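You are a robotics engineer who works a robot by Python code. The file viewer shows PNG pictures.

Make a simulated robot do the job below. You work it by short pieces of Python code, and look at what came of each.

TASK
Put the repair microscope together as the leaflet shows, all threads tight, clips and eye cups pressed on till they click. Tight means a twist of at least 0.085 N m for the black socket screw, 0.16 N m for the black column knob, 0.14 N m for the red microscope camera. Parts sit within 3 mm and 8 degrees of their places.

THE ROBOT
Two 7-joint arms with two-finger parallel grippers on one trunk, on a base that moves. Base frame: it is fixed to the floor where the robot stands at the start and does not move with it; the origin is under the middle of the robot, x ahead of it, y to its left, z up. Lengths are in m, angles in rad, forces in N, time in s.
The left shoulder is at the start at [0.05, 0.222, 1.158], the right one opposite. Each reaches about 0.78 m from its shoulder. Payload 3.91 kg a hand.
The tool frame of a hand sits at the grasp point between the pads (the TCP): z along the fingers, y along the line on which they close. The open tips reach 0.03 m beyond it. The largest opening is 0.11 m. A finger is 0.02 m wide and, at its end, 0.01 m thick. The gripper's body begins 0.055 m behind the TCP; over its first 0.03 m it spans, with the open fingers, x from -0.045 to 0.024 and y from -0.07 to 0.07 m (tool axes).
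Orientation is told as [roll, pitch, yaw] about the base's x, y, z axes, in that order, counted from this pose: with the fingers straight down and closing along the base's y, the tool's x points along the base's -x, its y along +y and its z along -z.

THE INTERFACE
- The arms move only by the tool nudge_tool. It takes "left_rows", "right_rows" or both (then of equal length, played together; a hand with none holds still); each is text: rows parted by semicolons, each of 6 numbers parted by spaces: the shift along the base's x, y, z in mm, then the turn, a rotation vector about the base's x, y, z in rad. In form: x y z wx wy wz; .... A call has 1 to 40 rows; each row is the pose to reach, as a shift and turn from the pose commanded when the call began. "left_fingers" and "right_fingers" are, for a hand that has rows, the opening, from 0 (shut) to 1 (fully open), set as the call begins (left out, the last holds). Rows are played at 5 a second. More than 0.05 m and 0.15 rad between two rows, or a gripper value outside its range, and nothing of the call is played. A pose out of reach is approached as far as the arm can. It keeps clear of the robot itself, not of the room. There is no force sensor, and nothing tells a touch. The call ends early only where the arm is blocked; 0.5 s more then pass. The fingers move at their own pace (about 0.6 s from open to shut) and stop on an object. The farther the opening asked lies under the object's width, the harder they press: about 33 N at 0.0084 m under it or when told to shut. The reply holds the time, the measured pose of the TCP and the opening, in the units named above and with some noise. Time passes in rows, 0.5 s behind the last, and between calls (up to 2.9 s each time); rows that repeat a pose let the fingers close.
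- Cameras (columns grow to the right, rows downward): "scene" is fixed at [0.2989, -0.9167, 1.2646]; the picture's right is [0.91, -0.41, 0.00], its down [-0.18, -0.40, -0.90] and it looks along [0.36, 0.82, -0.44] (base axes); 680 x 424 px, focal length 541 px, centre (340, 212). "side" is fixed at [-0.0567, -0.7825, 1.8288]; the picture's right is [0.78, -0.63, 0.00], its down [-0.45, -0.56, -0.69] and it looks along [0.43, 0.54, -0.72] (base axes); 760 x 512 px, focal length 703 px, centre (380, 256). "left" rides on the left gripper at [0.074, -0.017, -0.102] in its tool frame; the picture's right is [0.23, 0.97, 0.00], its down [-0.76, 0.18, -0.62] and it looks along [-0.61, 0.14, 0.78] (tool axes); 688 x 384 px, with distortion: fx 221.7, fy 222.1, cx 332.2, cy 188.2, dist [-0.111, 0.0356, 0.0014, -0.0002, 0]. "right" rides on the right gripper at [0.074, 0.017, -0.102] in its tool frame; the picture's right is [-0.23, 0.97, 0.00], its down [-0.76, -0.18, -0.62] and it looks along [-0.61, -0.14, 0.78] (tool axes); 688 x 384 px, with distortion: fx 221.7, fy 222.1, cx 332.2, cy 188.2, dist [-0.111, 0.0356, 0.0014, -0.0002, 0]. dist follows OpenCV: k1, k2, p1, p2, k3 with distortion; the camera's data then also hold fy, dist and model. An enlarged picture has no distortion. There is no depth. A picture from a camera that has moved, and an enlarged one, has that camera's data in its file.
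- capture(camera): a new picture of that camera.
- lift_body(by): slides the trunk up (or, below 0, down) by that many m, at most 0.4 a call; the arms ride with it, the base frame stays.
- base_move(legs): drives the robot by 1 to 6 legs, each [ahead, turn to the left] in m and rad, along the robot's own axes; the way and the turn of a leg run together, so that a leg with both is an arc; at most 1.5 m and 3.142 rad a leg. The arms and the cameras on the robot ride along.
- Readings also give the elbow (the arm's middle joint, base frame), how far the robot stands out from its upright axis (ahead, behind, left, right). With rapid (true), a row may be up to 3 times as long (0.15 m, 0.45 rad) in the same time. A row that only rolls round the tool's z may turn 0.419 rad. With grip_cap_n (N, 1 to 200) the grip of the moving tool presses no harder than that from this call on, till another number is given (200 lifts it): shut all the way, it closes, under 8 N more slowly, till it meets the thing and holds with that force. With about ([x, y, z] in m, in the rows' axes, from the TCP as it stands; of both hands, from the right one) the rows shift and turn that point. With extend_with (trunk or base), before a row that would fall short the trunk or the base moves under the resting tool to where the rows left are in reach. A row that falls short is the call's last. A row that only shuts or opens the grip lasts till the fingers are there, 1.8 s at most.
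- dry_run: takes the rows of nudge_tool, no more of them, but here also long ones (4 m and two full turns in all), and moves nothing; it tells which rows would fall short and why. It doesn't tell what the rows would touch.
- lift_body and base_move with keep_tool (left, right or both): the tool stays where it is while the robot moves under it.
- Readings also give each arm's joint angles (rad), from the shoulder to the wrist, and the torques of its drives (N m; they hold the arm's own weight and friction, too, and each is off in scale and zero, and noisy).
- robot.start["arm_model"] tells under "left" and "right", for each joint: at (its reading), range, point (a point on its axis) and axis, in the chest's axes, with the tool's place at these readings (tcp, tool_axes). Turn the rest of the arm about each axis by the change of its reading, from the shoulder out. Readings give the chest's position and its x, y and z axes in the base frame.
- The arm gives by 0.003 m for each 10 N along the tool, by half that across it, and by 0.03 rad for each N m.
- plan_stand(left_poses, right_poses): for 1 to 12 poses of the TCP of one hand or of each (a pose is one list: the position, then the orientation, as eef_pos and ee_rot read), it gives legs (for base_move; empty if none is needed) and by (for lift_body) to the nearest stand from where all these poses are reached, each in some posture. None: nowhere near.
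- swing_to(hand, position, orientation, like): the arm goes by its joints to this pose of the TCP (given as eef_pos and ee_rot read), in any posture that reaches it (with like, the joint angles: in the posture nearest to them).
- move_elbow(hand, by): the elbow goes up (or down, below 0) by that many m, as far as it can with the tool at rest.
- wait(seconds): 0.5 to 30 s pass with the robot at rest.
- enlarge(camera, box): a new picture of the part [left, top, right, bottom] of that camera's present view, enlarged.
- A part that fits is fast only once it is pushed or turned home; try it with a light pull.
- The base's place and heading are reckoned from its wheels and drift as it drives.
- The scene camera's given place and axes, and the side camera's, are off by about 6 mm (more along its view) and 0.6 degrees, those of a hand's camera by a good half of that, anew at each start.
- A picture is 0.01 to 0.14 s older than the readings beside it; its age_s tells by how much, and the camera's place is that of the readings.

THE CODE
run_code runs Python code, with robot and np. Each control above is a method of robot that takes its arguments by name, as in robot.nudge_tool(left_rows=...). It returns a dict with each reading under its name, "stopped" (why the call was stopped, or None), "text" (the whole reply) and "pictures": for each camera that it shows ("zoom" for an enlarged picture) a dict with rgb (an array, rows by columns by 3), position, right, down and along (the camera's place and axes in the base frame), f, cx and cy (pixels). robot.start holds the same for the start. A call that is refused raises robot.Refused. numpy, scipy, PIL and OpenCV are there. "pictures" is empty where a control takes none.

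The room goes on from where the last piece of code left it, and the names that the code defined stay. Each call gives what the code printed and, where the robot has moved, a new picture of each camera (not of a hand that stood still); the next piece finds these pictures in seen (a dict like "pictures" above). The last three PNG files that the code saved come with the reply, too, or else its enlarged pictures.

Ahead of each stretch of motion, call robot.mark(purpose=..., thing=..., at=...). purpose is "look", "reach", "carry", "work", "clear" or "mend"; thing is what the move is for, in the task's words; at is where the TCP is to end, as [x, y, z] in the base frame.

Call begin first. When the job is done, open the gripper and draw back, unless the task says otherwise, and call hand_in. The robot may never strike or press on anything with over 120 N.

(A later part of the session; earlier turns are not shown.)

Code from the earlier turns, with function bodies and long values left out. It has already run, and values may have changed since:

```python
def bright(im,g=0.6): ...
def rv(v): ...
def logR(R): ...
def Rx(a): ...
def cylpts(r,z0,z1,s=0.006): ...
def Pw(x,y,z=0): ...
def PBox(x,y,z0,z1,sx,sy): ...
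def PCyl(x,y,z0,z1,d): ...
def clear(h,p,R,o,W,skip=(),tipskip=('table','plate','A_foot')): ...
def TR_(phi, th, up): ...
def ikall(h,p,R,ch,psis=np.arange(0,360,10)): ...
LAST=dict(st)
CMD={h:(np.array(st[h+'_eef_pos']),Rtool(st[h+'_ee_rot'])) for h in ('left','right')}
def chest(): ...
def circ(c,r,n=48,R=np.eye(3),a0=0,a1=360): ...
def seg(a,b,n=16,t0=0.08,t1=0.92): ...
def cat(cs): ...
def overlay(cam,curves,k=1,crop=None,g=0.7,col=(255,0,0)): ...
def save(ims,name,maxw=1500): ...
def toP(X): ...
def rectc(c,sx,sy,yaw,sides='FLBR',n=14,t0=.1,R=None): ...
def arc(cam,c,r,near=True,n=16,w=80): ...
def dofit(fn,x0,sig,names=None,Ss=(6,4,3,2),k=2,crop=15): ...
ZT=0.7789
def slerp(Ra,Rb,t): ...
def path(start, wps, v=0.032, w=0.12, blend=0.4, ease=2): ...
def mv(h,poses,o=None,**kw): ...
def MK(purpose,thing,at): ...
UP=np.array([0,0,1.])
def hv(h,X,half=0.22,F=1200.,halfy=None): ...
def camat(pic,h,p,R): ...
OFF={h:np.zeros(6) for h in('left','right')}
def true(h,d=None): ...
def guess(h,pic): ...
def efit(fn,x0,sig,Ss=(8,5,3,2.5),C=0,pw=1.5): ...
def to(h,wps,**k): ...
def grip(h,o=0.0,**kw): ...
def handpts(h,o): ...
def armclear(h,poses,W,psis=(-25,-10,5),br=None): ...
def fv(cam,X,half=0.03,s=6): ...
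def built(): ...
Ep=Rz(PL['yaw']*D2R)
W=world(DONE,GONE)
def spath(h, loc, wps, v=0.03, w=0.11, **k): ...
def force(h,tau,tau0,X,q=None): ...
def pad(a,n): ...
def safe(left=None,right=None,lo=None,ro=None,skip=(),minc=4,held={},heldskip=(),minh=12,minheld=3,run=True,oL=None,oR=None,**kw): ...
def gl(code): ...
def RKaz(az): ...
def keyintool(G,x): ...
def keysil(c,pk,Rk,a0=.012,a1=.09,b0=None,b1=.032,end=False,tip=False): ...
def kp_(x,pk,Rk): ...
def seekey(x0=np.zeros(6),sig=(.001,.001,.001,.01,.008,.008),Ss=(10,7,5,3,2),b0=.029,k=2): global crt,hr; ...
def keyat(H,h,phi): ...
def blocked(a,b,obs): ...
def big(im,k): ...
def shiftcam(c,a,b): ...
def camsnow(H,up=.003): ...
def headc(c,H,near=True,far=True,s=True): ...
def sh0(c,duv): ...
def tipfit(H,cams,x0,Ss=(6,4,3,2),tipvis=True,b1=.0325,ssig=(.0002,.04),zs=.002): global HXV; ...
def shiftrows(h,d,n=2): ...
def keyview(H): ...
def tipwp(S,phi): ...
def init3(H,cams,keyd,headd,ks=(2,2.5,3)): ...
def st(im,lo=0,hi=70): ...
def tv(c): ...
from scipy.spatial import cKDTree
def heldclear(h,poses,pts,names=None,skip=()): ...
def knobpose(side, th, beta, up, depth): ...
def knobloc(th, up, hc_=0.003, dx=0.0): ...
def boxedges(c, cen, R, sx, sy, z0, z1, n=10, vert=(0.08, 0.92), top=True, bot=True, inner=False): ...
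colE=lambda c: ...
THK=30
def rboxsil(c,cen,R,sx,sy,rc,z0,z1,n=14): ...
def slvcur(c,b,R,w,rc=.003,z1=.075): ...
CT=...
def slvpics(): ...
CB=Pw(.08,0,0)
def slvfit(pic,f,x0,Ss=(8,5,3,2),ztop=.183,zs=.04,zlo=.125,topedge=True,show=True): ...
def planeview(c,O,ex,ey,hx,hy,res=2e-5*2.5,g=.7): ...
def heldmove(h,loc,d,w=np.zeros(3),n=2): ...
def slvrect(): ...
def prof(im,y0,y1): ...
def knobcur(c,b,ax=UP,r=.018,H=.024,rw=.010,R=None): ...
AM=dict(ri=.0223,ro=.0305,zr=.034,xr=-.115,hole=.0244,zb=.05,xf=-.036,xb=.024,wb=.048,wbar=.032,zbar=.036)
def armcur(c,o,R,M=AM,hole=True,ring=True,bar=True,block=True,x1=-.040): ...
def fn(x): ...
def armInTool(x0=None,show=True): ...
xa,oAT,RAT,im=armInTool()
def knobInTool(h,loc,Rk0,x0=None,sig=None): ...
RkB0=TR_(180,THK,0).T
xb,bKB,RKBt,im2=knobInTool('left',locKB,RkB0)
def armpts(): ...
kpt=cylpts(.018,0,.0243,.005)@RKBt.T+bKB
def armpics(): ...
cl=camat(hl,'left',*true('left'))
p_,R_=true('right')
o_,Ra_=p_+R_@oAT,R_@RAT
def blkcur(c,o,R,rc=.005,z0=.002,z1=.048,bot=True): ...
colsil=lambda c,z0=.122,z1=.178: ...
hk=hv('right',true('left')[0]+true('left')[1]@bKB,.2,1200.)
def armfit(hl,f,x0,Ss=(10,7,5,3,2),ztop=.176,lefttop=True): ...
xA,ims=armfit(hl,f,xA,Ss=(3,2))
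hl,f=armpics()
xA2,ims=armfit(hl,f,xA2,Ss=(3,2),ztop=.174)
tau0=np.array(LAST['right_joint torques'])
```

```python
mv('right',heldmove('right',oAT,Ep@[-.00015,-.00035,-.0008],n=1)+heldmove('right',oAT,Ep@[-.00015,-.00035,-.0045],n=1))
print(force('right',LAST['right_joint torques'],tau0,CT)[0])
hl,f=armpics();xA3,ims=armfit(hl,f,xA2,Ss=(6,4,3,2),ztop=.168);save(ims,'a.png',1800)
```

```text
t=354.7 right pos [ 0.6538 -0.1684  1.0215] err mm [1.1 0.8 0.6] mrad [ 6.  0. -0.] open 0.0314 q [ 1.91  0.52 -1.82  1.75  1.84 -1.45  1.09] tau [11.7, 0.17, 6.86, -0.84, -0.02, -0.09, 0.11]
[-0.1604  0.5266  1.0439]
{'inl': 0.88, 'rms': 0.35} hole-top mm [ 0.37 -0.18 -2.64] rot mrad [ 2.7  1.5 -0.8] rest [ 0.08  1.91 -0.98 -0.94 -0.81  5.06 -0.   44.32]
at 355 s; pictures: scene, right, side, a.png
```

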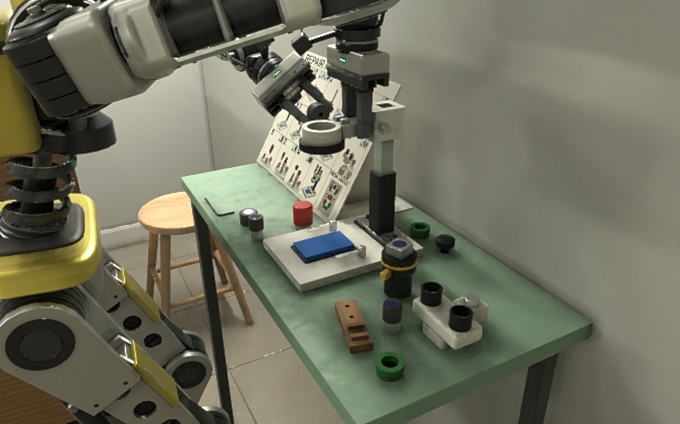

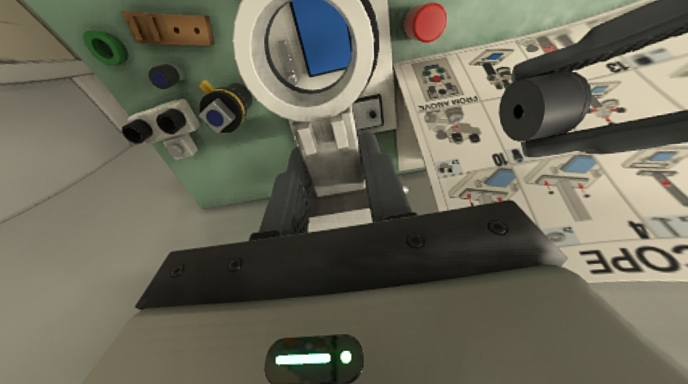

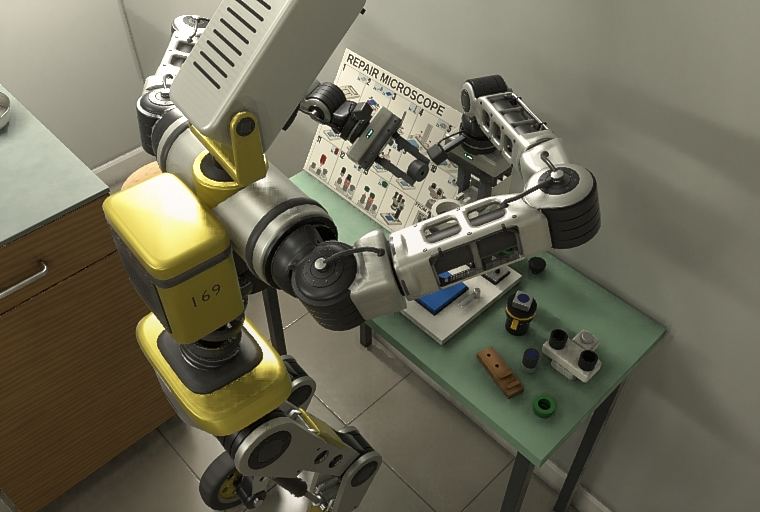

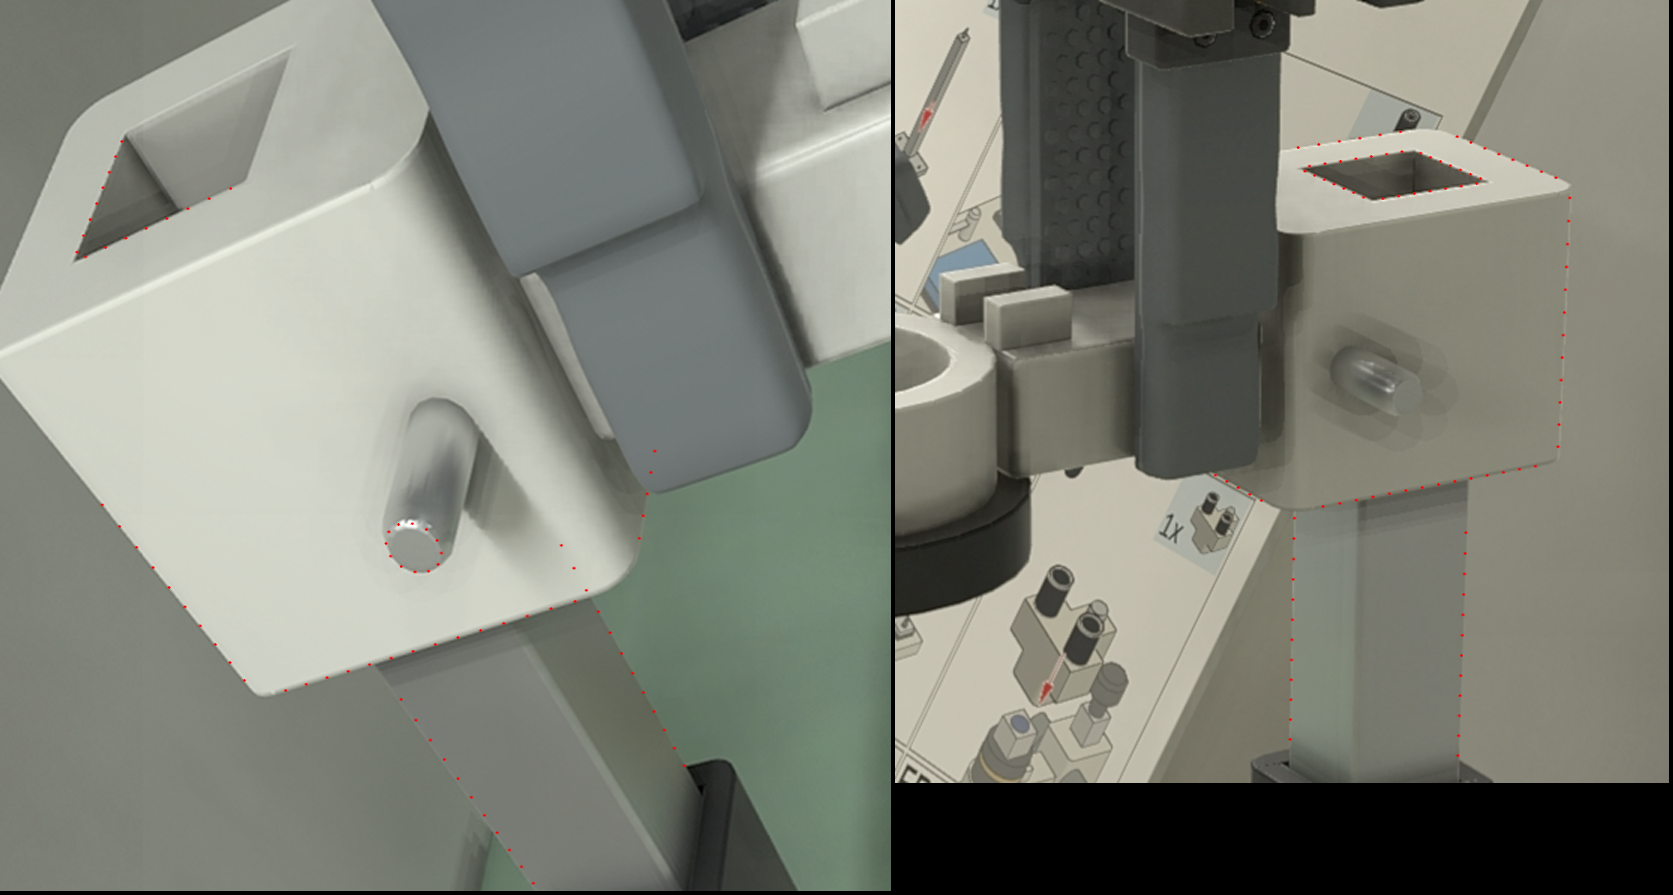

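```python
p,R=CMD['right'];ps=path(CMD['right'],[(p-UP*.066-Ep[:,0]*.0003,R)],v=.012,ease=2)
safe(right=ps)
print(force('right',LAST['right_joint torques'],tau0,CT)[0])
hl=hv('left',Pw(.07,0,.15),.27,1100.,.27);f=fv('scene',Pw(.06,0,.15),.07);cl=camat(hl,'left',*true('left'));p_,R_=true('right');o_,Ra_=p_+R_@oAT+xA3[:3],R_@RAT;print(toP(o_))
save([overlay(c,blkcur(c,o_,Ra_),k) for c,k in((cl,1.5),(f,1.5))],'a.png',1800)
```

```text
right 8 rows; clear 26.0 ('tip', 'A_sleeve') row 8.0; 
hands 60 row 8; every row is in reach
t=356.5 right pos [ 0.6524 -0.168   0.9562] err mm [0.  1.2 1.3] mrad [ 4. -4. -2.] open 0.0314 q [ 1.8   0.51 -1.9   1.77  1.72 -1.33  1.13] tau [11.04, 0.53, 6.01, 0.11, 0.06, 0.24, 0.1]
[-0.4387 -0.72    3.5585]
[ 0.0801 -0.0002  0.1177]
at 356 s; pictures: scene, right, side, a.png
```

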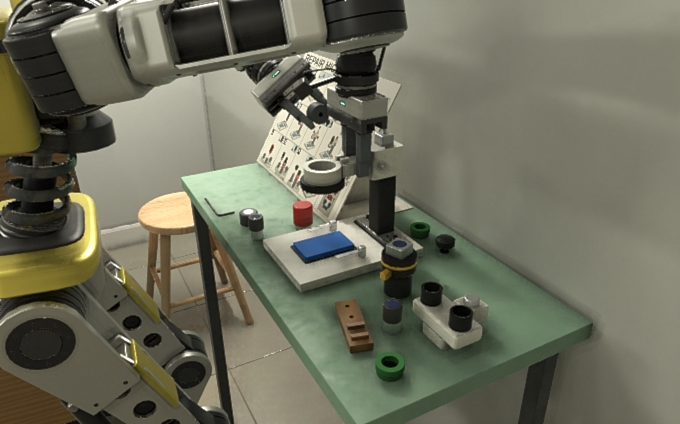

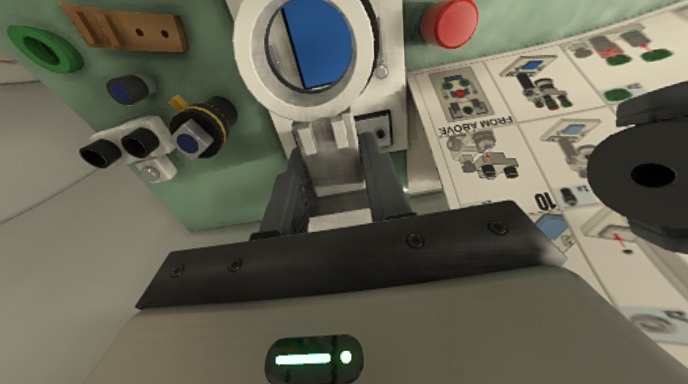

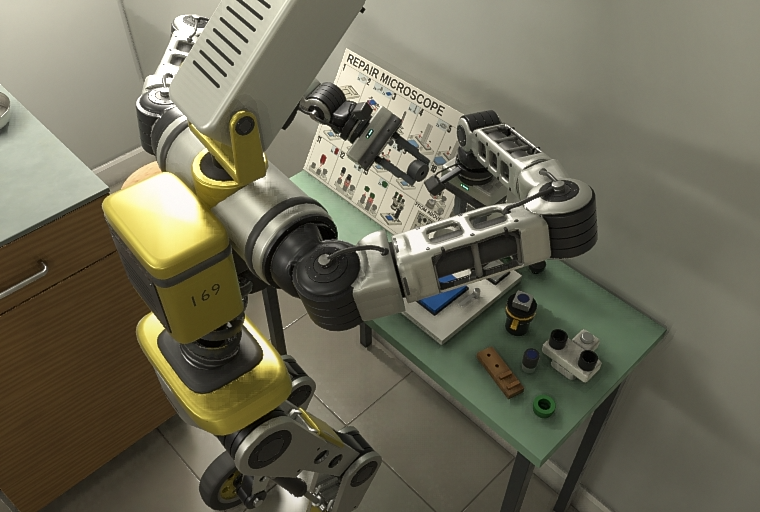

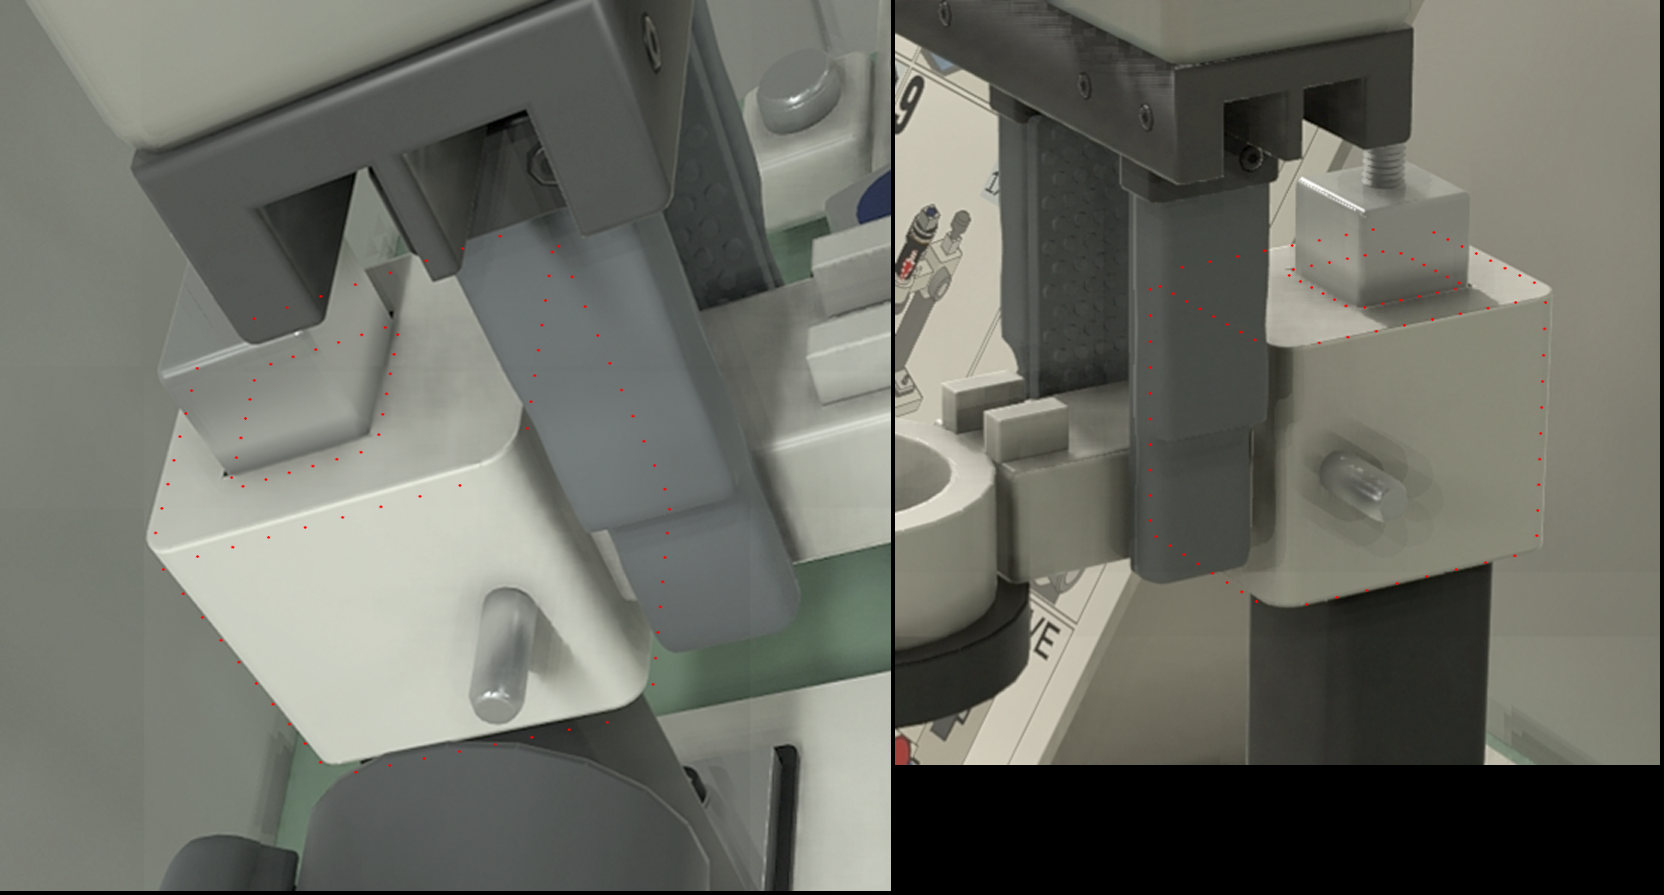

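```python
B=built()
W['A_armblk']=PBox(.074,0,.1183,.1684,.06,.0482);W['A_armbar']=PBox(.02,0,.13,.159,.05,.032);W['A_armring']=PCyl(-.035,0,.1183,.1524,.07);W['A_pins']=PBox(.055,0,.1403,.1483,.008,.0885)
kA=W['kA']['p'].copy();kA[2]=ZT;ch=chest()
def qs(h,p,R,psis=(-15,10),br=None):
    br=br or (1 if h=='left' else -1);return [np.round(a[3][3:],1).tolist() for a in ikall(h,p,R,ch,psis) if a[3][5]*br>0 and a[3][0]>-.3]
for th in (0,15,30,45):
  for up in (0,1):
    if th==0 and up: continue
    loc=knobloc(th,up,.004,.002 if th else -.01);out=[]
    for beta in ((0,45,90,135) if th else (0,45,90,135,180,225,270,315)):
        R,M=knobpose(-1,th,beta,up,0);p=Pw(.055,-.03,.1443)-R@loc
        c=clear('right',p,R,.05,W,('A_armblk','A_pins','A_armbar','A_sleeve'));out.append((beta,float(c[0]),c[2],qs('right',p,R)))
    print('place',th,up,out);out=[]
    for phi in (range(180,301,30) if th else range(0,360,45)):
        R=TR_(phi,th,up);c=clear('right',kA-R@loc,R,.052,W,('kA',));out.append((phi,float(c[0]),c[2],qs('right',kA-R@loc,R)))
    print('   pick',out)
```

```text
place 0 0 [(0, 20.8, 'zoom', [[1.1, 2.8, -1.3, -0.3]]), (45, 5.5, 'zoom', [[1.1, 2.8, -1.3, 0.5]]), (90, 11.2, 'zoom', [[1.2, 2.8, -1.3, 1.2]]), (135, 12.5, 'zoom', [[1.3, 2.8, -1.3, 2.0]]), (180, 20.2, 'zoom', [[1.4, 2.8, -1.2, 2.8]]), (225, 20.8, 'A_armring', [[1.4, 2.8, -1.2, -2.6]]), (270, 0.2, 'zoom', [[1.3, 2.8, -1.3, -1.8]]), (315, 23.0, 'A_column', [[1.2, 2.8, -1.3, -1.0]])]
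   pick [(0, 12.1, 'key', [[1.8, 0.8, -1.8, -1.6], [1.8, 1.1, -1.6, -1.3]]), (45, 3.2, 'eye1', [[1.8, 0.8, -1.8, -2.4], [1.8, 1.1, -1.5, -2.1]]), (90, 28.2, 'eye1', [[1.8, 1.1, -1.5, -3.0]]), (135, 1.6, 'eye1', [[1.7, 0.8, -1.8, 2.3], [1.7, 1.1, -1.5, 2.5]]), (180, 13.7, 'eye1', [[1.7, 0.8, -1.8, 1.5], [1.7, 1.1, -1.5, 1.7]]), (225, 13.1, 'key', [[1.6, 0.8, -1.8, 0.7], [1.6, 1.1, -1.5, 0.9]]), (270, 18.2, 'key', [[1.6, 0.8, -1.8, -0.0], [1.6, 1.1, -1.5, 0.2]]), (315, 20.4, 'key', [[1.7, 0.8, -1.8, -0.8], [1.7, 1.1, -1.5, -0.6]])]
place 15 0 [(0, 20.2, 'zoom', [[1.5, -2.8, -1.0, -0.7]]), (45, 23.0, 'A_column', [[1.5, 2.7, -1.0, 0.6]]), (90, 23.0, 'A_column', [[1.4, 2.6, -1.2, 1.5]]), (135, 23.0, 'A_column', [[1.2, 2.6, -1.5, 2.2]])]
   pick [(180, 11.7, 'eye1', [[1.8, 0.4, -1.9, 1.5], [1.8, 0.7, -1.7, 1.8]]), (210, 11.6, 'eye1', [[1.9, 0.5, -1.7, 1.0], [1.9, 0.7, -1.5, 1.3]]), (240, 16.9, 'key', [[1.9, 0.6, -1.6, 0.5], [1.9, 0.9, -1.4, 0.8]]), (270, 31.3, 'key', [[1.9, 0.8, -1.5, -0.0], [1.9, 1.0, -1.2, 0.2]]), (300, 26.9, 'eye1', [[1.8, 1.0, -1.5, -0.6], [1.8, 1.2, -1.2, -0.4]])]
place 15 1 [(0, 20.2, 'zoom', [[1.5, -2.8, -1.0, 2.4]]), (45, 23.0, 'A_column', [[1.5, 2.7, -1.0, -2.5]]), (90, 19.5, 'zoom', [[1.4, 2.6, -1.2, -1.7]]), (135, 23.0, 'A_column', [[1.2, 2.6, -1.5, -1.0]])]
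   pick [(180, 11.7, 'eye1', [[1.8, 0.4, -1.9, -1.6], [1.8, 0.7, -1.7, -1.3]]), (210, 11.6, 'eye1', [[1.9, 0.5, -1.7, -2.1], [1.9, 0.7, -1.5, -1.8]]), (240, 16.9, 'key', [[1.9, 0.6, -1.6, -2.6], [1.9, 0.9, -1.4, -2.4]]), (270, 31.3, 'key', [[1.9, 1.0, -1.2, -3.0]]), (300, 26.9, 'eye1', [[1.8, 1.0, -1.5, 2.5], [1.8, 1.2, -1.2, 2.7]])]
place 30 0 [(0, 20.2, 'zoom', [[1.8, -2.5, -0.7, -1.1]]), (45, 23.0, 'A_column', [[1.8, 2.3, -0.7, 1.0]]), (90, 23.0, 'A_column', [[1.5, 2.3, -1.2, 1.8], [1.5, 2.7, -1.0, 1.5]]), (135, 23.0, 'A_column', [[1.0, 2.4, -1.7, 2.3], [1.0, 2.8, -1.5, 2.1]])]
   pick [(180, 11.7, 'eye1', [[1.9, -0.1, -1.9, 1.4], [1.9, 0.3, -1.9, 1.8]]), (210, 3.5, 'eye1', [[2.0, 0.1, -1.6, 1.0], [2.0, 0.3, -1.6, 1.3]]), (240, 14.8, 'eye1', [[2.1, 0.4, -1.4, 0.5], [2.1, 0.5, -1.2, 0.8]]), (270, 27.2, 'eye1', [[2.0, 0.8, -1.2, -0.1], [2.0, 0.9, -0.9, 0.1]]), (300, 13.2, 'eye1', [[1.8, 1.2, -1.3, -0.8], [1.8, 1.4, -1.0, -0.7]])]
place 30 1 [(0, 20.2, 'zoom', [[1.8, -2.5, -0.7, 2.1]]), (45, 23.0, 'A_column', [[1.8, 2.3, -0.7, -2.1]]), (90, 23.0, 'A_column', [[1.5, 2.3, -1.2, -1.4], [1.5, 2.7, -1.0, -1.7]]), (135, 23.0, 'A_column', [[1.0, 2.4, -1.7, -0.9], [1.0, 2.8, -1.5, -1.1]])]
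   pick [(180, 11.7, 'eye1', [[1.9, -0.1, -1.9, -1.8], [1.9, 0.3, -1.9, -1.4]]), (210, 3.5, 'eye1', [[2.0, 0.1, -1.6, -2.2], [2.0, 0.3, -1.6, -1.8]]), (240, 14.8, 'eye1', [[2.1, 0.4, -1.4, -2.7], [2.1, 0.5, -1.2, -2.3]]), (270, 27.2, 'eye1', []), (300, 13.2, 'eye1', [[1.8, 1.2, -1.3, 2.4], [1.8, 1.4, -1.0, 2.5]])]
place 45 0 [(0, 20.2, 'zoom', [[2.0, -2.5, -0.3, -1.3], [2.0, -1.8, -0.6, -1.7]]), (45, 23.0, 'A_column', [[2.0, 1.6, -0.6, 1.7], [2.0, 2.2, -0.2, 1.4]]), (90, 23.0, 'A_column', [[1.6, 2.0, -1.2, 2.0], [1.6, 2.4, -1.0, 1.8]]), (135, 9.1, 'wall', [[0.9, 2.3, -1.8, 2.3], [0.9, 2.6, -1.7, 2.1]])]
   pick [(180, 12.2, 'eye1', [[1.9, -0.6, -1.8, 1.3], [1.9, -0.3, -1.9, 1.6]]), (210, 2.0, 'eye1', [[2.1, -0.3, -1.4, 0.9], [2.1, -0.2, -1.5, 1.3]]), (240, 1.3, 'eye1', [[2.1, 0.2, -1.1, 0.4], [2.1, 0.1, -1.0, 0.9]]), (270, 3.7, 'A_armring', [[2.0, 0.9, -0.9, -0.3], [2.0, 0.9, -0.6, 0.0]]), (300, -15.7, 'A_armring', [[1.7, 1.5, -1.1, -1.0], [1.7, 1.8, -0.8, -1.0]])]
place 45 1 [(0, 20.2, 'zoom', [[2.0, -2.5, -0.3, 1.9], [2.0, -1.8, -0.6, 1.4]]), (45, 23.0, 'A_column', [[2.0, 1.6, -0.6, -1.5], [2.0, 2.2, -0.2, -1.8]]), (90, 23.0, 'A_column', [[1.6, 2.0, -1.2, -1.1], [1.6, 2.4, -1.0, -1.3]]), (135, 9.1, 'wall', [[0.9, 2.3, -1.8, -0.9], [0.9, 2.6, -1.7, -1.0]])]
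   pick [(180, 12.2, 'eye1', [[1.9, -0.6, -1.8, -1.9], [1.9, -0.3, -1.9, -1.5]]), (210, 2.0, 'eye1', [[2.1, -0.3, -1.4, -2.2], [2.1, -0.2, -1.5, -1.9]]), (240, 1.3, 'eye1', [[2.1, 0.2, -1.1, -2.7], [2.1, 0.1, -1.0, -2.2]]), (270, 2.8, 'A_armring', [[2.0, 0.9, -0.9, 2.8]]), (300, -14.2, 'A_armring', [[1.7, 1.5, -1.1, 2.1], [1.7, 1.8, -0.8, 2.1]])]
at 356 s; pictures: none, as the robot has not moved
```

```python
f0=fv('scene',Pw(.07,0,.15),.045);tau0=np.array(LAST['right_joint torques'])
MK('work','microscope arm, press home',true('right')[0]-UP*.002)
mv('right',shiftrows('right',-UP*.002,1));f1=fv('scene',Pw(.07,0,.15),.045);print(force('right',LAST['right_joint torques'],tau0,true('right')[0])[0])
MK('clear','microscope arm',true('right')[0]+UP*.045)
mv('right',shiftrows('right',UP*.0025,1),.052)
f2=fv('scene',Pw(.07,0,.15),.045)
dif=lambda a,b:np.clip(128+3*(a['rgb'].astype(int)-b['rgb']),0,255).astype(np.uint8)
save([big(bright(f2['rgb']),1.6),big(dif(f1,f0),1.6),big(dif(f2,f0),1.6)],'a.png',1800)
locKA=knobloc(THK,0,.0045,.002);RKA=TR_(268,THK,0);pKA=kA-RKA@locKA
p0,R0r=true('right')
Ra=to('right',[(p0+UP*.048,R0r),(np.array([.565,-.12,1.015]),slerp(R0r,RKA,.45)),(np.array([.513,-.05,.925]),slerp(R0r,RKA,.92)),(pKA-RKA[:,2]*.045,RKA)],v=.03,w=.13,blend=.35)
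XL=np.vstack(list(handpts('left',.035).values())+[kpt])@CMD['left'][1].T+CMD['left'][0];XR=np.vstack(list(handpts('right',.052).values()));T=cKDTree(XL)
print([round(T.query(XR@R.T+p)[0].min()*1000) for p,R in Ra]);armclear('right',Ra[::3],W,psis=(-10,10))
safe(right=Ra,run=False)
```

```text
t=356.8 right pos [ 0.6523 -0.168   0.9561] err mm [-0.1  1.2  3.2] mrad [ 3. -5. -0.] open 0.0314 q [ 1.8   0.51 -1.9   1.77  1.72 -1.33  1.13] tau [9.6, 0.47, 5.4, 0.11, -0.05, 0.36, 0.11]
[-0.7207 -0.4748  3.344 ]
t=357.4 right pos [ 0.6533 -0.1683  0.9552] err mm [ 0.9  0.9 -0.2] mrad [-7. -3. -4.] open 0.0519 q [ 1.8   0.51 -1.9   1.77  1.72 -1.33  1.13] tau [10.79, -0.24, 6.51, -0.24, 0.23, -0.1, 0.03]
[57, 64, 68, 56, 49, 48, 55, 62, 60, 54, 49, 49, 44, 43, 47, 52, 56]
arm {-10: ((39, 'A_armring', 5), (0.25, 4, 4)), 10: ((47, 'A_armring', 5), (0.25, 4, 4))}
right 17 rows; clear 4.5 ('finger', 'A_armblk') row 0.5; 
hands 44 row 14; every row is in reach
checked only
at 357 s; pictures: scene, right, side, a.png
```

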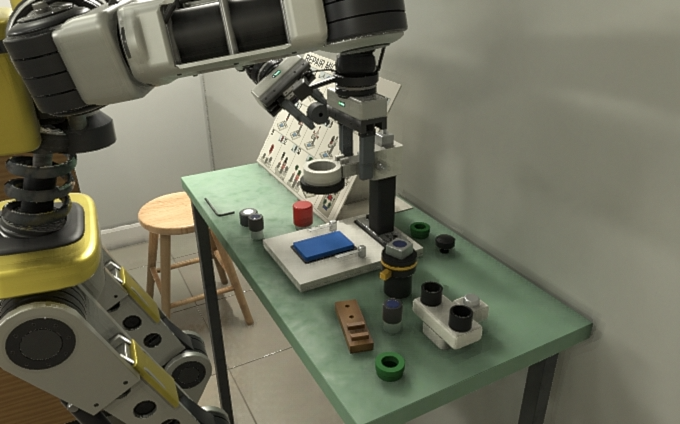

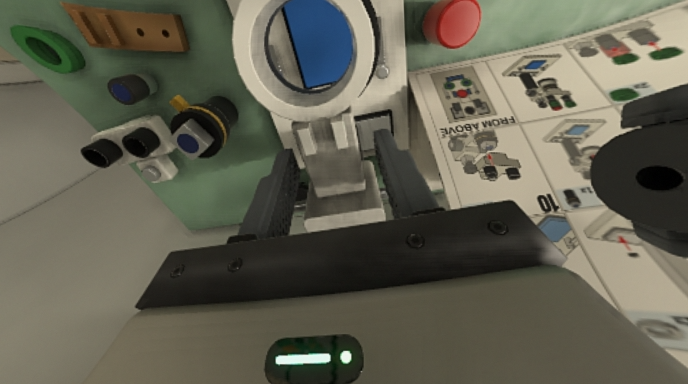

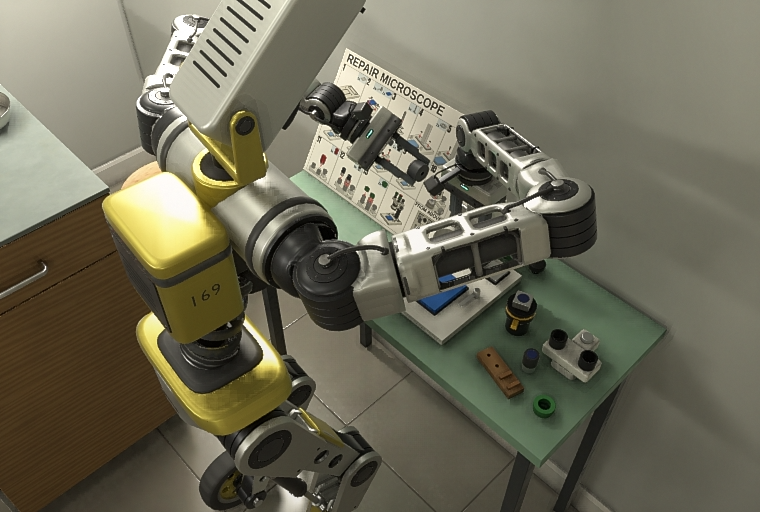

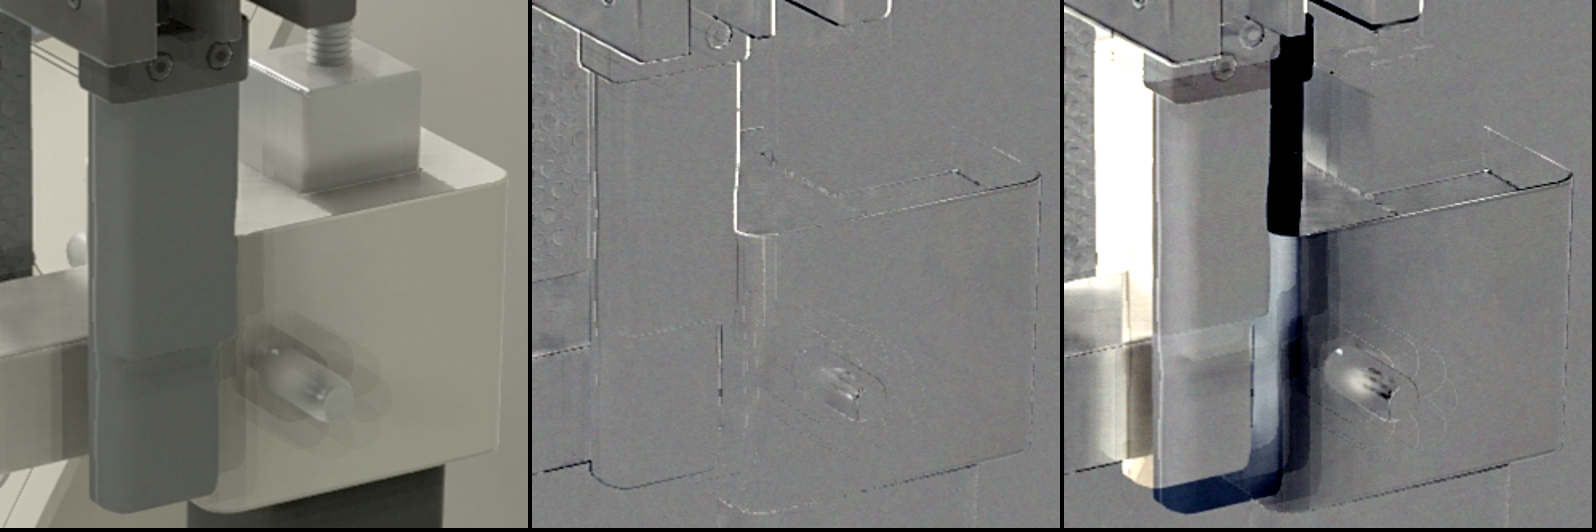

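```python
MK('reach','right focus knob',pKA)
ok=safe(right=Ra,minc=4)
hr=hv('right',kA+UP*.012,.2,1330.,.17);OFF['right']=guess('right',hr);print(OFF['right']*1000);c=camat(hr,'right',*true('right'))
xk,im=dofit(lambda x:[(c,cat(knobcur(c,kA+x[:3],r=.018,H=.0243,rw=.0101)+[arc(c,kA+x[:3],.018)]))],[0,0,0],[.002,.002,.0007],'x y z',Ss=(16,10,6,4,2));save(im,'a.png')
```

```text
right 17 rows; clear 4.5 ('finger', 'A_armblk') row 0.5; 
hands 44 row 14; every row is in reach
t=361.2 right pos [ 0.5038 -0.0232  0.8546] err mm [-1.   0.2 -0.3] mrad [2. 0. 1.] open 0.0519 q [ 1.46  0.37 -1.98  2.12  1.01 -0.75  0.42] tau [8.76, 0.13, 5.91, 2.66, -0.07, 0.35, 0.13]
[-1.2048  0.7175 -0.4591  2.4976 -1.5784  1.0533]
{'inl': 0.55, 'rms': 0.34} x=-0.0007 y=0.0008 z=0.0000
at 361 s; pictures: scene, right, side, a.png
```

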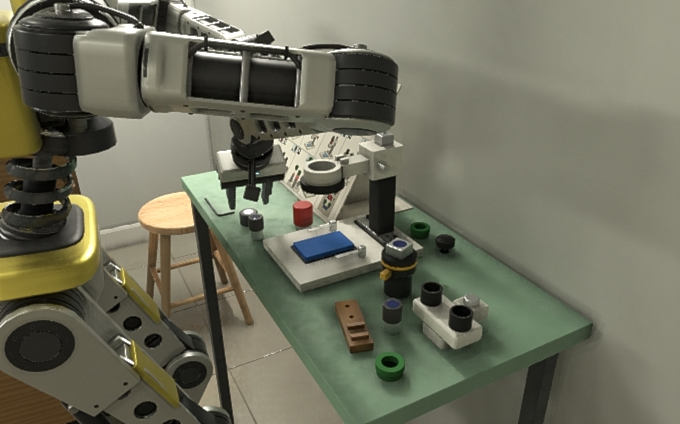

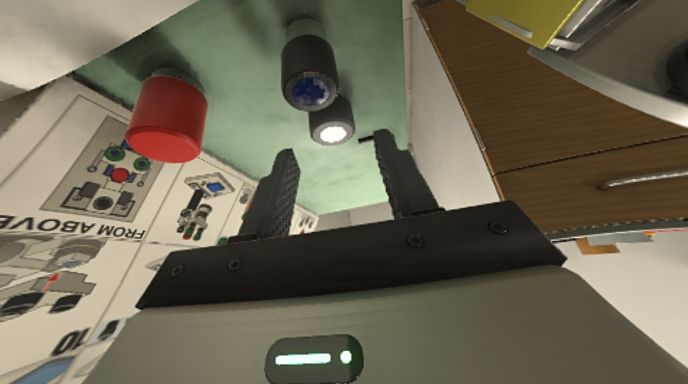

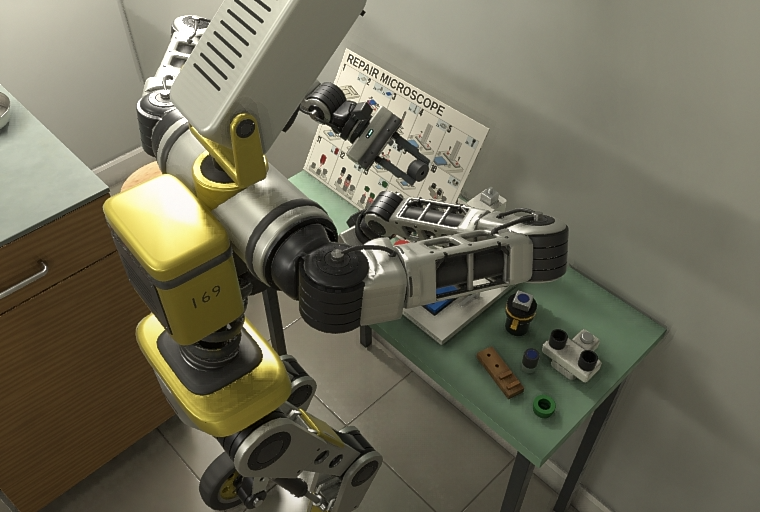

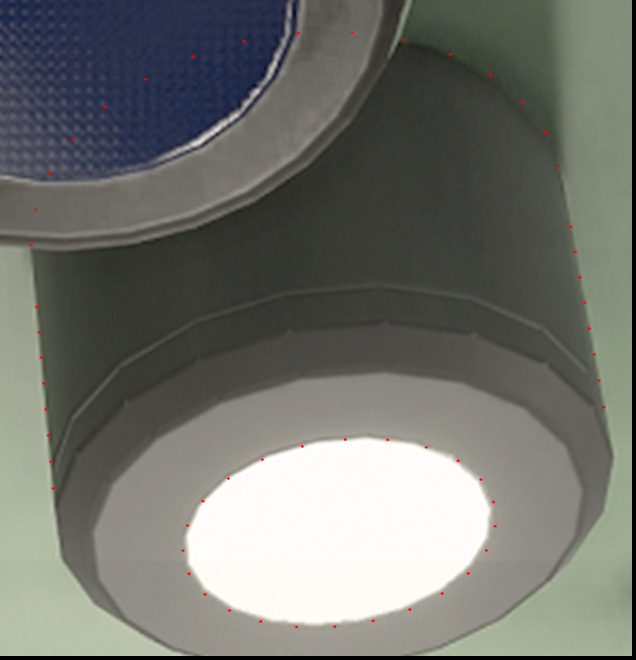

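```python
kAm=kA+xk[:3];pKA=kAm-RKA@locKA
ok=safe(right=to('right',[(pKA-RKA[:,2]*.028,RKA),(pKA,RKA)],v=.014,ease=1.5),skip=('kA',))
grip('right',0.)
xr_,bKA,RKAt,im2=knobInTool('right',locKA,RkB0);save(im2,'a.png');print(bKA)
```

```text
right 5 rows; clear 27.8 ('body', 'eye1') row 5.0; 
hands 58 row 1; every row is in reach
t=362.7 right pos [0.507  0.0008 0.8152] err mm [0.1 1.  0.3] mrad [-3.  3.  1.] open 0.0519 q [ 1.36  0.28 -2.    1.98  0.95 -0.73  0.42] tau [8.75, 0.31, 5.76, 2.48, -0.07, 0.53, 0.04]
t=363.2 right pos [0.5072 0.0006 0.8149] err mm [0.3 0.8 0. ] mrad [-3.  3.  1.] open 0.0351 q [ 1.36  0.28 -2.    1.98  0.95 -0.73  0.42] tau [8.85, -0.21, 6.09, 2.72, 0.03, 0.45, 0.08]
{'inl': 0.45, 'rms': 0.41} x=-0.0004 y=0.0002 z=-0.0003 ra=0.0022 rb=0.0023
[0.0101 0.0003 0.0345]
at 363 s; pictures: scene, right, side, a.png
```

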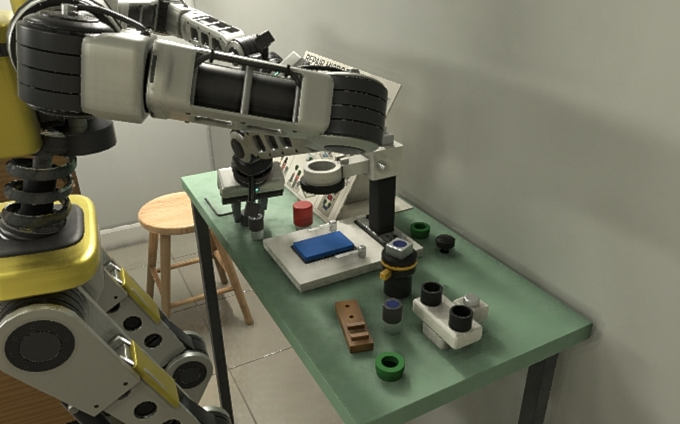

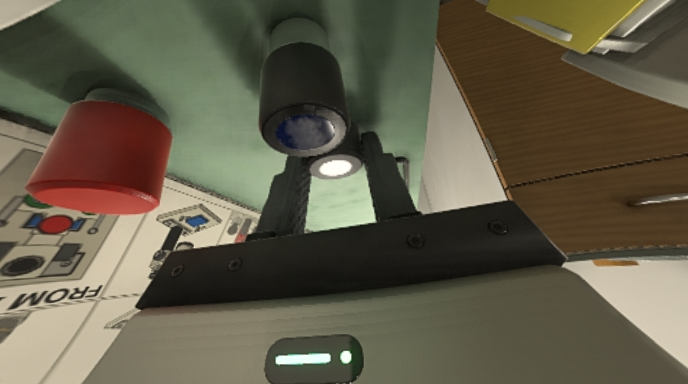

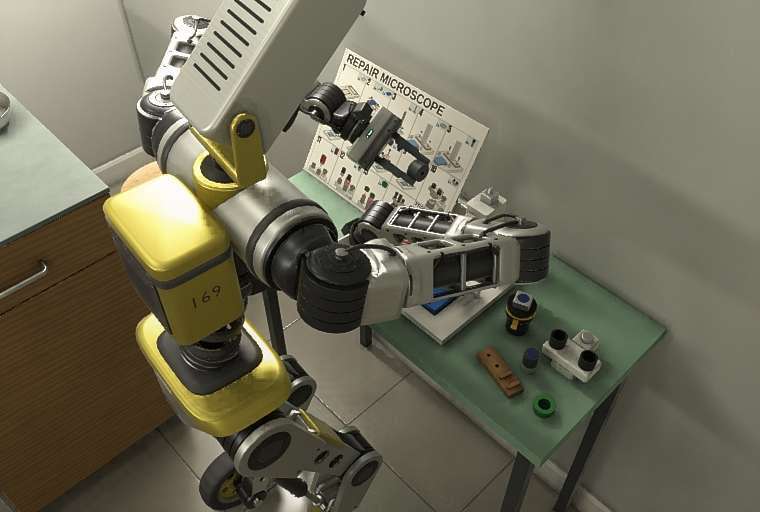

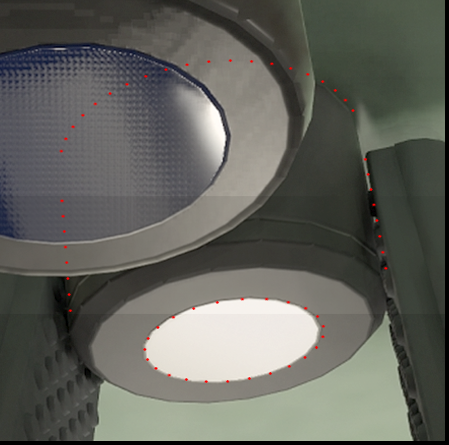

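```python
W.pop('kA',None);ZP=.1443
kptR=cylpts(.018,0,.0243,.005)@RKAt.T+bKA
RRk,_=knobpose(-1,THK,58,0,0);RLk,_=knobpose(1,THK,58,0,0)
p0,R0r=true('right');S0r=p0+R0r@bKA
Ra=spath('right',bKA,[(S0r+[.004,0,.06],R0r),(np.array([.555,-.075,.965]),slerp(R0r,RRk,.3)),(np.array([.605,-.19,1.0]),slerp(R0r,RRk,.7)),(Pw(.05,-.085,.165),RRk),(Pw(.055,-.052,ZP),RRk)],v=.03,w=.115,ease=2.5)
La=spath('left',bKB,[(Pw(.05,.072,.155),RLk),(Pw(.055,.052,ZP),RLk)],v=.015,w=.1)
La=[CMD['left']]*(len(Ra)-len(La))+La
print(len(Ra),heldclear('right',Ra,kptR),heldclear('left',La[-7:],kpt));armclear('right',Ra[::3],W,psis=(-10,10));print([qs('right',p,R,(10,)) for p,R in Ra[::2]])
XL=np.vstack(list(handpts('left',.035).values())+[kpt]);XR=np.vstack(list(handpts('right',.035).values())+[kptR])
print([round(cKDTree(XL@a[1].T+a[0]).query(XR@b[1].T+b[0])[0].min()*1000) for a,b in zip(La,Ra)])
safe(left=La,right=Ra,held={'left':kpt,'right':kptR},heldskip=('table',),run=False)
```

```text
29 [(6.3, 'table'), (24.2, 'table'), (35.3, 'eye1'), (40.4, 'eye1'), (51.1, 'eye1'), (66.5, 'eye1'), (82.0, 'red'), (74.5, 'A_armring'), (60.7, 'A_armring'), (50.1, 'A_armring'), (41.0, 'A_armring'), (31.5, 'A_armring'), (22.9, 'A_armring'), (17.8, 'A_armring'), (19.2, 'A_armring'), (22.2, 'A_armring'), (25.3, 'A_armring'), (27.2, 'A_armbar'), (26.5, 'A_armbar'), (25.1, 'A_armbar'), (26.6, 'A_armbar'), (30.1, 'A_armbar'), (29.4, 'A_armblk'), (27.5, 'A_pins'), (28.6, 'A_pins'), (36.2, 'A_pins'), (27.9, 'A_pins'), (15.9, 'A_pins'), (14.5, 'A_pins')] [(64.4, 'A_pins'), (51.8, 'A_pins'), (40.7, 'A_pins'), (31.4, 'A_pins'), (21.1, 'A_pins'), (15.4, 'A_pins'), (14.4, 'A_pins')]
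arm {-10: ((16, 'A_armring', 0), (0.4, 4, 2)), 10: ((16, 'A_armring', 0), (-1, 0, 9))}
[[[2.0, 0.9, -1.0, 0.2]], [[2.1, 1.0, -1.0, 0.3]], [[2.1, 1.3, -0.9, 0.3]], [[2.1, 1.6, -0.8, 0.3]], [[2.1, 1.9, -0.8, 0.3]], [[2.1, 2.1, -0.8, 0.3]], [[2.0, 2.2, -0.8, 0.3]], [[2.0, 2.4, -0.8, 0.3]], [[2.0, 2.5, -0.8, 0.4]], [[1.9, 2.6, -0.8, 0.4]], [[1.9, 2.7, -0.8, 0.5]], [[1.8, 2.8, -0.8, 0.6]], [[1.7, 2.8, -0.8, 0.7]], [], []]
[60, 57, 37, 25, 21, 16, 25, 35, 36, 35, 37, 43, 50, 56, 65, 76, 89, 102, 114, 126, 137, 146, 150, 152, 154, 156, 137, 113, 105]
left 29 rows; clear 16.0 ('tip', 'A_pins') row 29.0; held (14.4, 'A_pins', 29.0); 
right 29 rows; clear 11.3 ('tip', 'A_armring') row 13.5; held (14.5, 'A_pins', 29.0); 
hands 17 row 6; every row is in reach
checked only
at 363 s; pictures: scene, side
```

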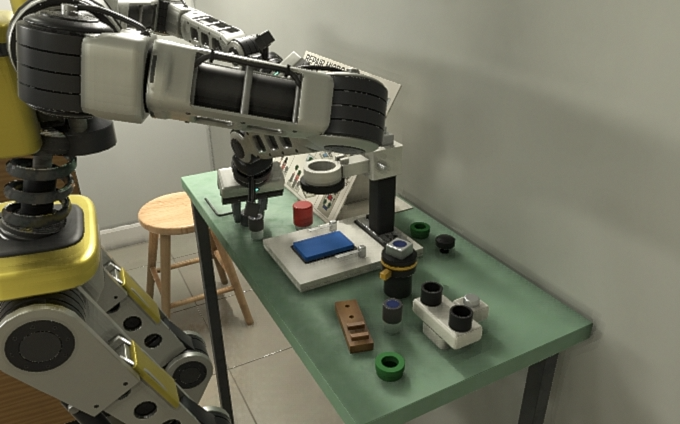

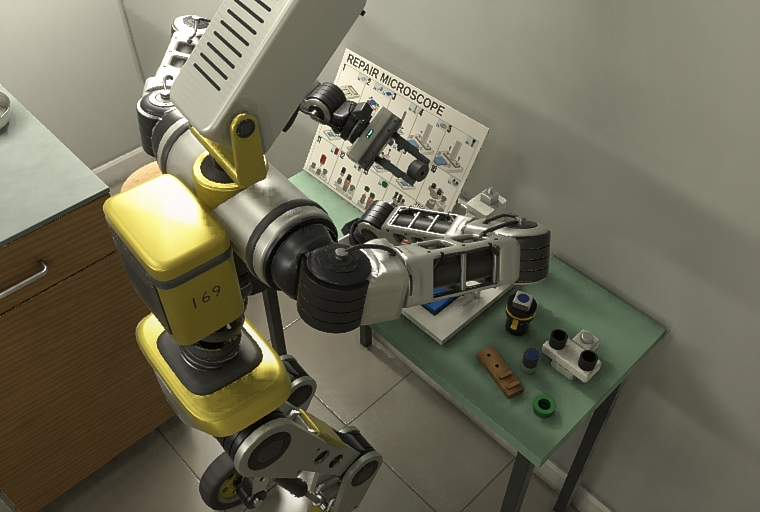

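```python
RRk,_=knobpose(-1,THK,72,0,0)
Ra=spath('right',bKA,[(S0r+[.0,-.008,.062],R0r),(np.array([.512,-.075,.905]),slerp(R0r,RRk,.13)),(np.array([.555,-.135,.99]),slerp(R0r,RRk,.42)),(np.array([.625,-.215,1.005]),slerp(R0r,RRk,.75)),(Pw(.05,-.085,.165),RRk),(Pw(.055,-.052,ZP),RRk)],v=.03,w=.13,ease=2.5)
La=spath('left',bKB,[(Pw(.05,.072,.155),RLk),(Pw(.055,.052,ZP),RLk)],v=.015,w=.1)
La=[CMD['left']]*(len(Ra)-len(La))+La
print(len(Ra),heldclear('right',Ra,kptR));armclear('right',Ra[1::3],W,psis=(-10,10));print([qs('right',p,R,(10,)) for p,R in Ra[::2]])
print([round(cKDTree(XL@a[1].T+a[0]).query(XR@b[1].T+b[0])[0].min()*1000) for a,b in zip(La,Ra)]);print([float(clear('right',p,R,.035,W)[0]) for p,R in Ra])
safe(left=La,right=Ra,held={'left':kpt,'right':kptR},heldskip=('table',),run=False)
```

```text
29 [(6.1, 'table'), (23.3, 'table'), (28.3, 'eye1'), (32.7, 'eye1'), (47.2, 'eye1'), (64.0, 'eye1'), (66.8, 'A_armring'), (52.3, 'A_armring'), (39.7, 'A_armring'), (28.9, 'A_armring'), (23.5, 'A_armring'), (21.4, 'A_armring'), (21.9, 'A_armring'), (26.5, 'A_armring'), (29.3, 'A_armring'), (30.6, 'A_armring'), (31.9, 'A_armring'), (31.4, 'A_armbar'), (31.7, 'A_armbar'), (36.4, 'A_armbar'), (40.7, 'A_armbar'), (39.7, 'A_armblk'), (38.0, 'A_armblk'), (33.6, 'A_pins'), (32.9, 'A_pins'), (37.6, 'A_pins'), (27.3, 'A_pins'), (15.9, 'A_pins'), (14.5, 'A_pins')]
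arm {-10: ((23, 'A_armring', 0), (0.29, 4, 2)), 10: ((27, 'A_armring', 0), (0.09, 5, 8))}
[[[2.0, 0.9, -1.0, 0.2]], [[2.1, 1.0, -1.0, 0.3]], [[2.2, 1.3, -0.9, 0.3]], [[2.2, 1.5, -0.8, 0.3]], [[2.2, 1.8, -0.8, 0.3]], [[2.1, 2.1, -0.8, 0.3]], [[2.1, 2.3, -0.9, 0.3]], [[2.0, 2.4, -0.9, 0.4]], [[1.9, 2.5, -1.0, 0.5]], [[1.8, 2.6, -1.0, 0.6]], [[1.8, 2.7, -1.0, 0.7]], [[1.7, 2.7, -1.0, 0.9]], [[1.6, 2.8, -1.0, 1.0]], [[1.6, 2.8, -0.9, 1.1]], [[1.6, 2.8, -0.8, 1.1]]]
[61, 59, 43, 37, 40, 46, 62, 70, 74, 69, 69, 73, 77, 79, 84, 92, 103, 115, 126, 138, 149, 157, 158, 158, 158, 157, 137, 113, 105]
[28.2, 34.2, 45.4, 45.2, 27.5, 12.8, 11.2, 20.1, 14.4, 10.3, 11.7, 11.0, 18.4, 24.2, 26.7, 26.5, 26.2, 27.7, 33.7, 40.9, 46.3, 48.9, 49.9, 47.1, 48.6, 51.0, 36.4, 22.3, 18.1]
left 29 rows; clear 16.0 ('tip', 'A_pins') row 29.0; held (14.4, 'A_pins', 29.0); 
right 29 rows; clear 7.8 ('body', 'A_armring') row 6.5; held (14.5, 'A_pins', 29.0); 
hands 39 row 4; every row is in reach
checked only
at 363 s; pictures: scene, side
```

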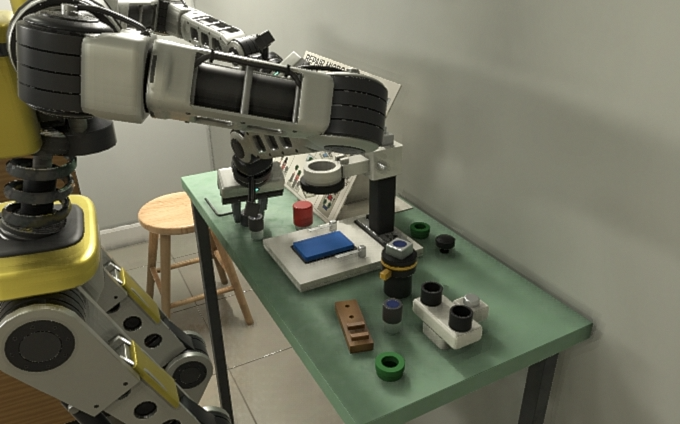

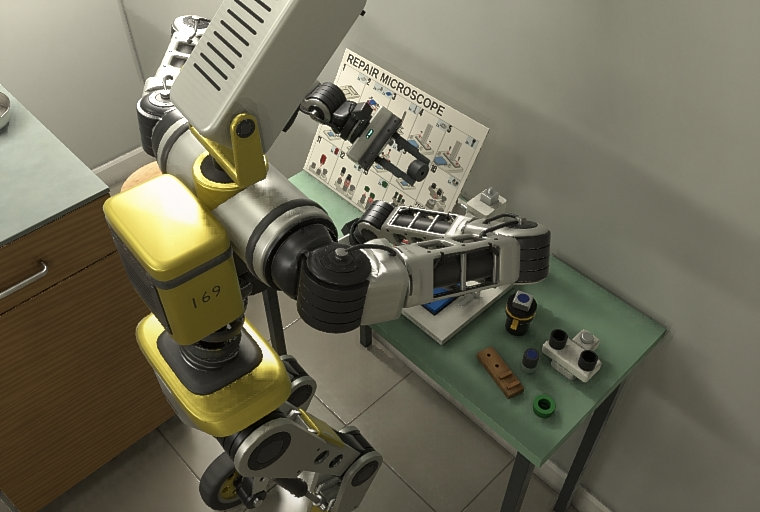

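```python
Ra=spath('right',bKA,[(S0r+[-.003,-.008,.064],R0r),(np.array([.498,-.07,.912]),slerp(R0r,RRk,.13)),(np.array([.548,-.135,1.003]),slerp(R0r,RRk,.42)),(np.array([.625,-.215,1.005]),slerp(R0r,RRk,.75)),(Pw(.05,-.085,.165),RRk),(Pw(.055,-.052,ZP),RRk)],v=.03,w=.13,ease=2.5)
La=spath('left',bKB,[(Pw(.05,.072,.155),RLk),(Pw(.055,.052,ZP),RLk)],v=.015,w=.1)
La=[CMD['left']]*(len(Ra)-len(La))+La
print([float(clear('right',p,R,.035,W)[0]) for p,R in Ra]);print([round(cKDTree(XL@a[1].T+a[0]).query(XR@b[1].T+b[0])[0].min()*1000) for a,b in zip(La,Ra)])
MK('carry','focus knobs, to the pins',Ra[-1][0])
ok=safe(left=La,right=Ra,held={'left':kpt,'right':kptR},heldskip=('table',),minc=14,minh=28)
```

```text
[28.2, 34.1, 45.3, 47.6, 35.5, 24.4, 19.8, 27.9, 28.5, 24.1, 24.6, 24.5, 30.3, 35.5, 36.9, 34.9, 33.2, 32.2, 35.8, 41.8, 46.6, 49.0, 49.9, 47.2, 48.6, 51.0, 36.4, 22.3, 18.1]
[61, 60, 45, 40, 46, 51, 65, 77, 77, 75, 75, 79, 83, 85, 88, 95, 104, 115, 126, 138, 149, 156, 158, 158, 158, 157, 137, 113, 105]
left 29 rows; clear 16.0 ('tip', 'A_pins') row 29.0; held (14.4, 'A_pins', 29.0); 
right 29 rows; clear 17.4 ('tip', 'A_pins') row 29.0; held (14.5, 'A_pins', 29.0); 
hands 41 row 4; every row is in reach
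t=369.4 left pos [ 0.6693 -0.0802  0.9467] err mm [ 1.5 -0.1  0.7] mrad [ 2.  2. -2.] open 0.0348 q [ 1.3   0.74 -1.69  1.93 -2.01  0.24 -0.47] tau [11.04, 0.47, 6.86, 1.91, -0.06, -1.22, 0.09]
t=369.4 right pos [ 0.6874 -0.2509  0.9495] err mm [ 1.1  1.4 -0.1] mrad [ 3. -1.  4.] open 0.0351 q [ 1.34  1.08 -1.64  1.61  2.6  -0.88  1.26] tau [9.28, 1.87, 6.67, 1.84, 0.78, 0.11, 0.1]
at 369 s; pictures: scene, right, left, side
```

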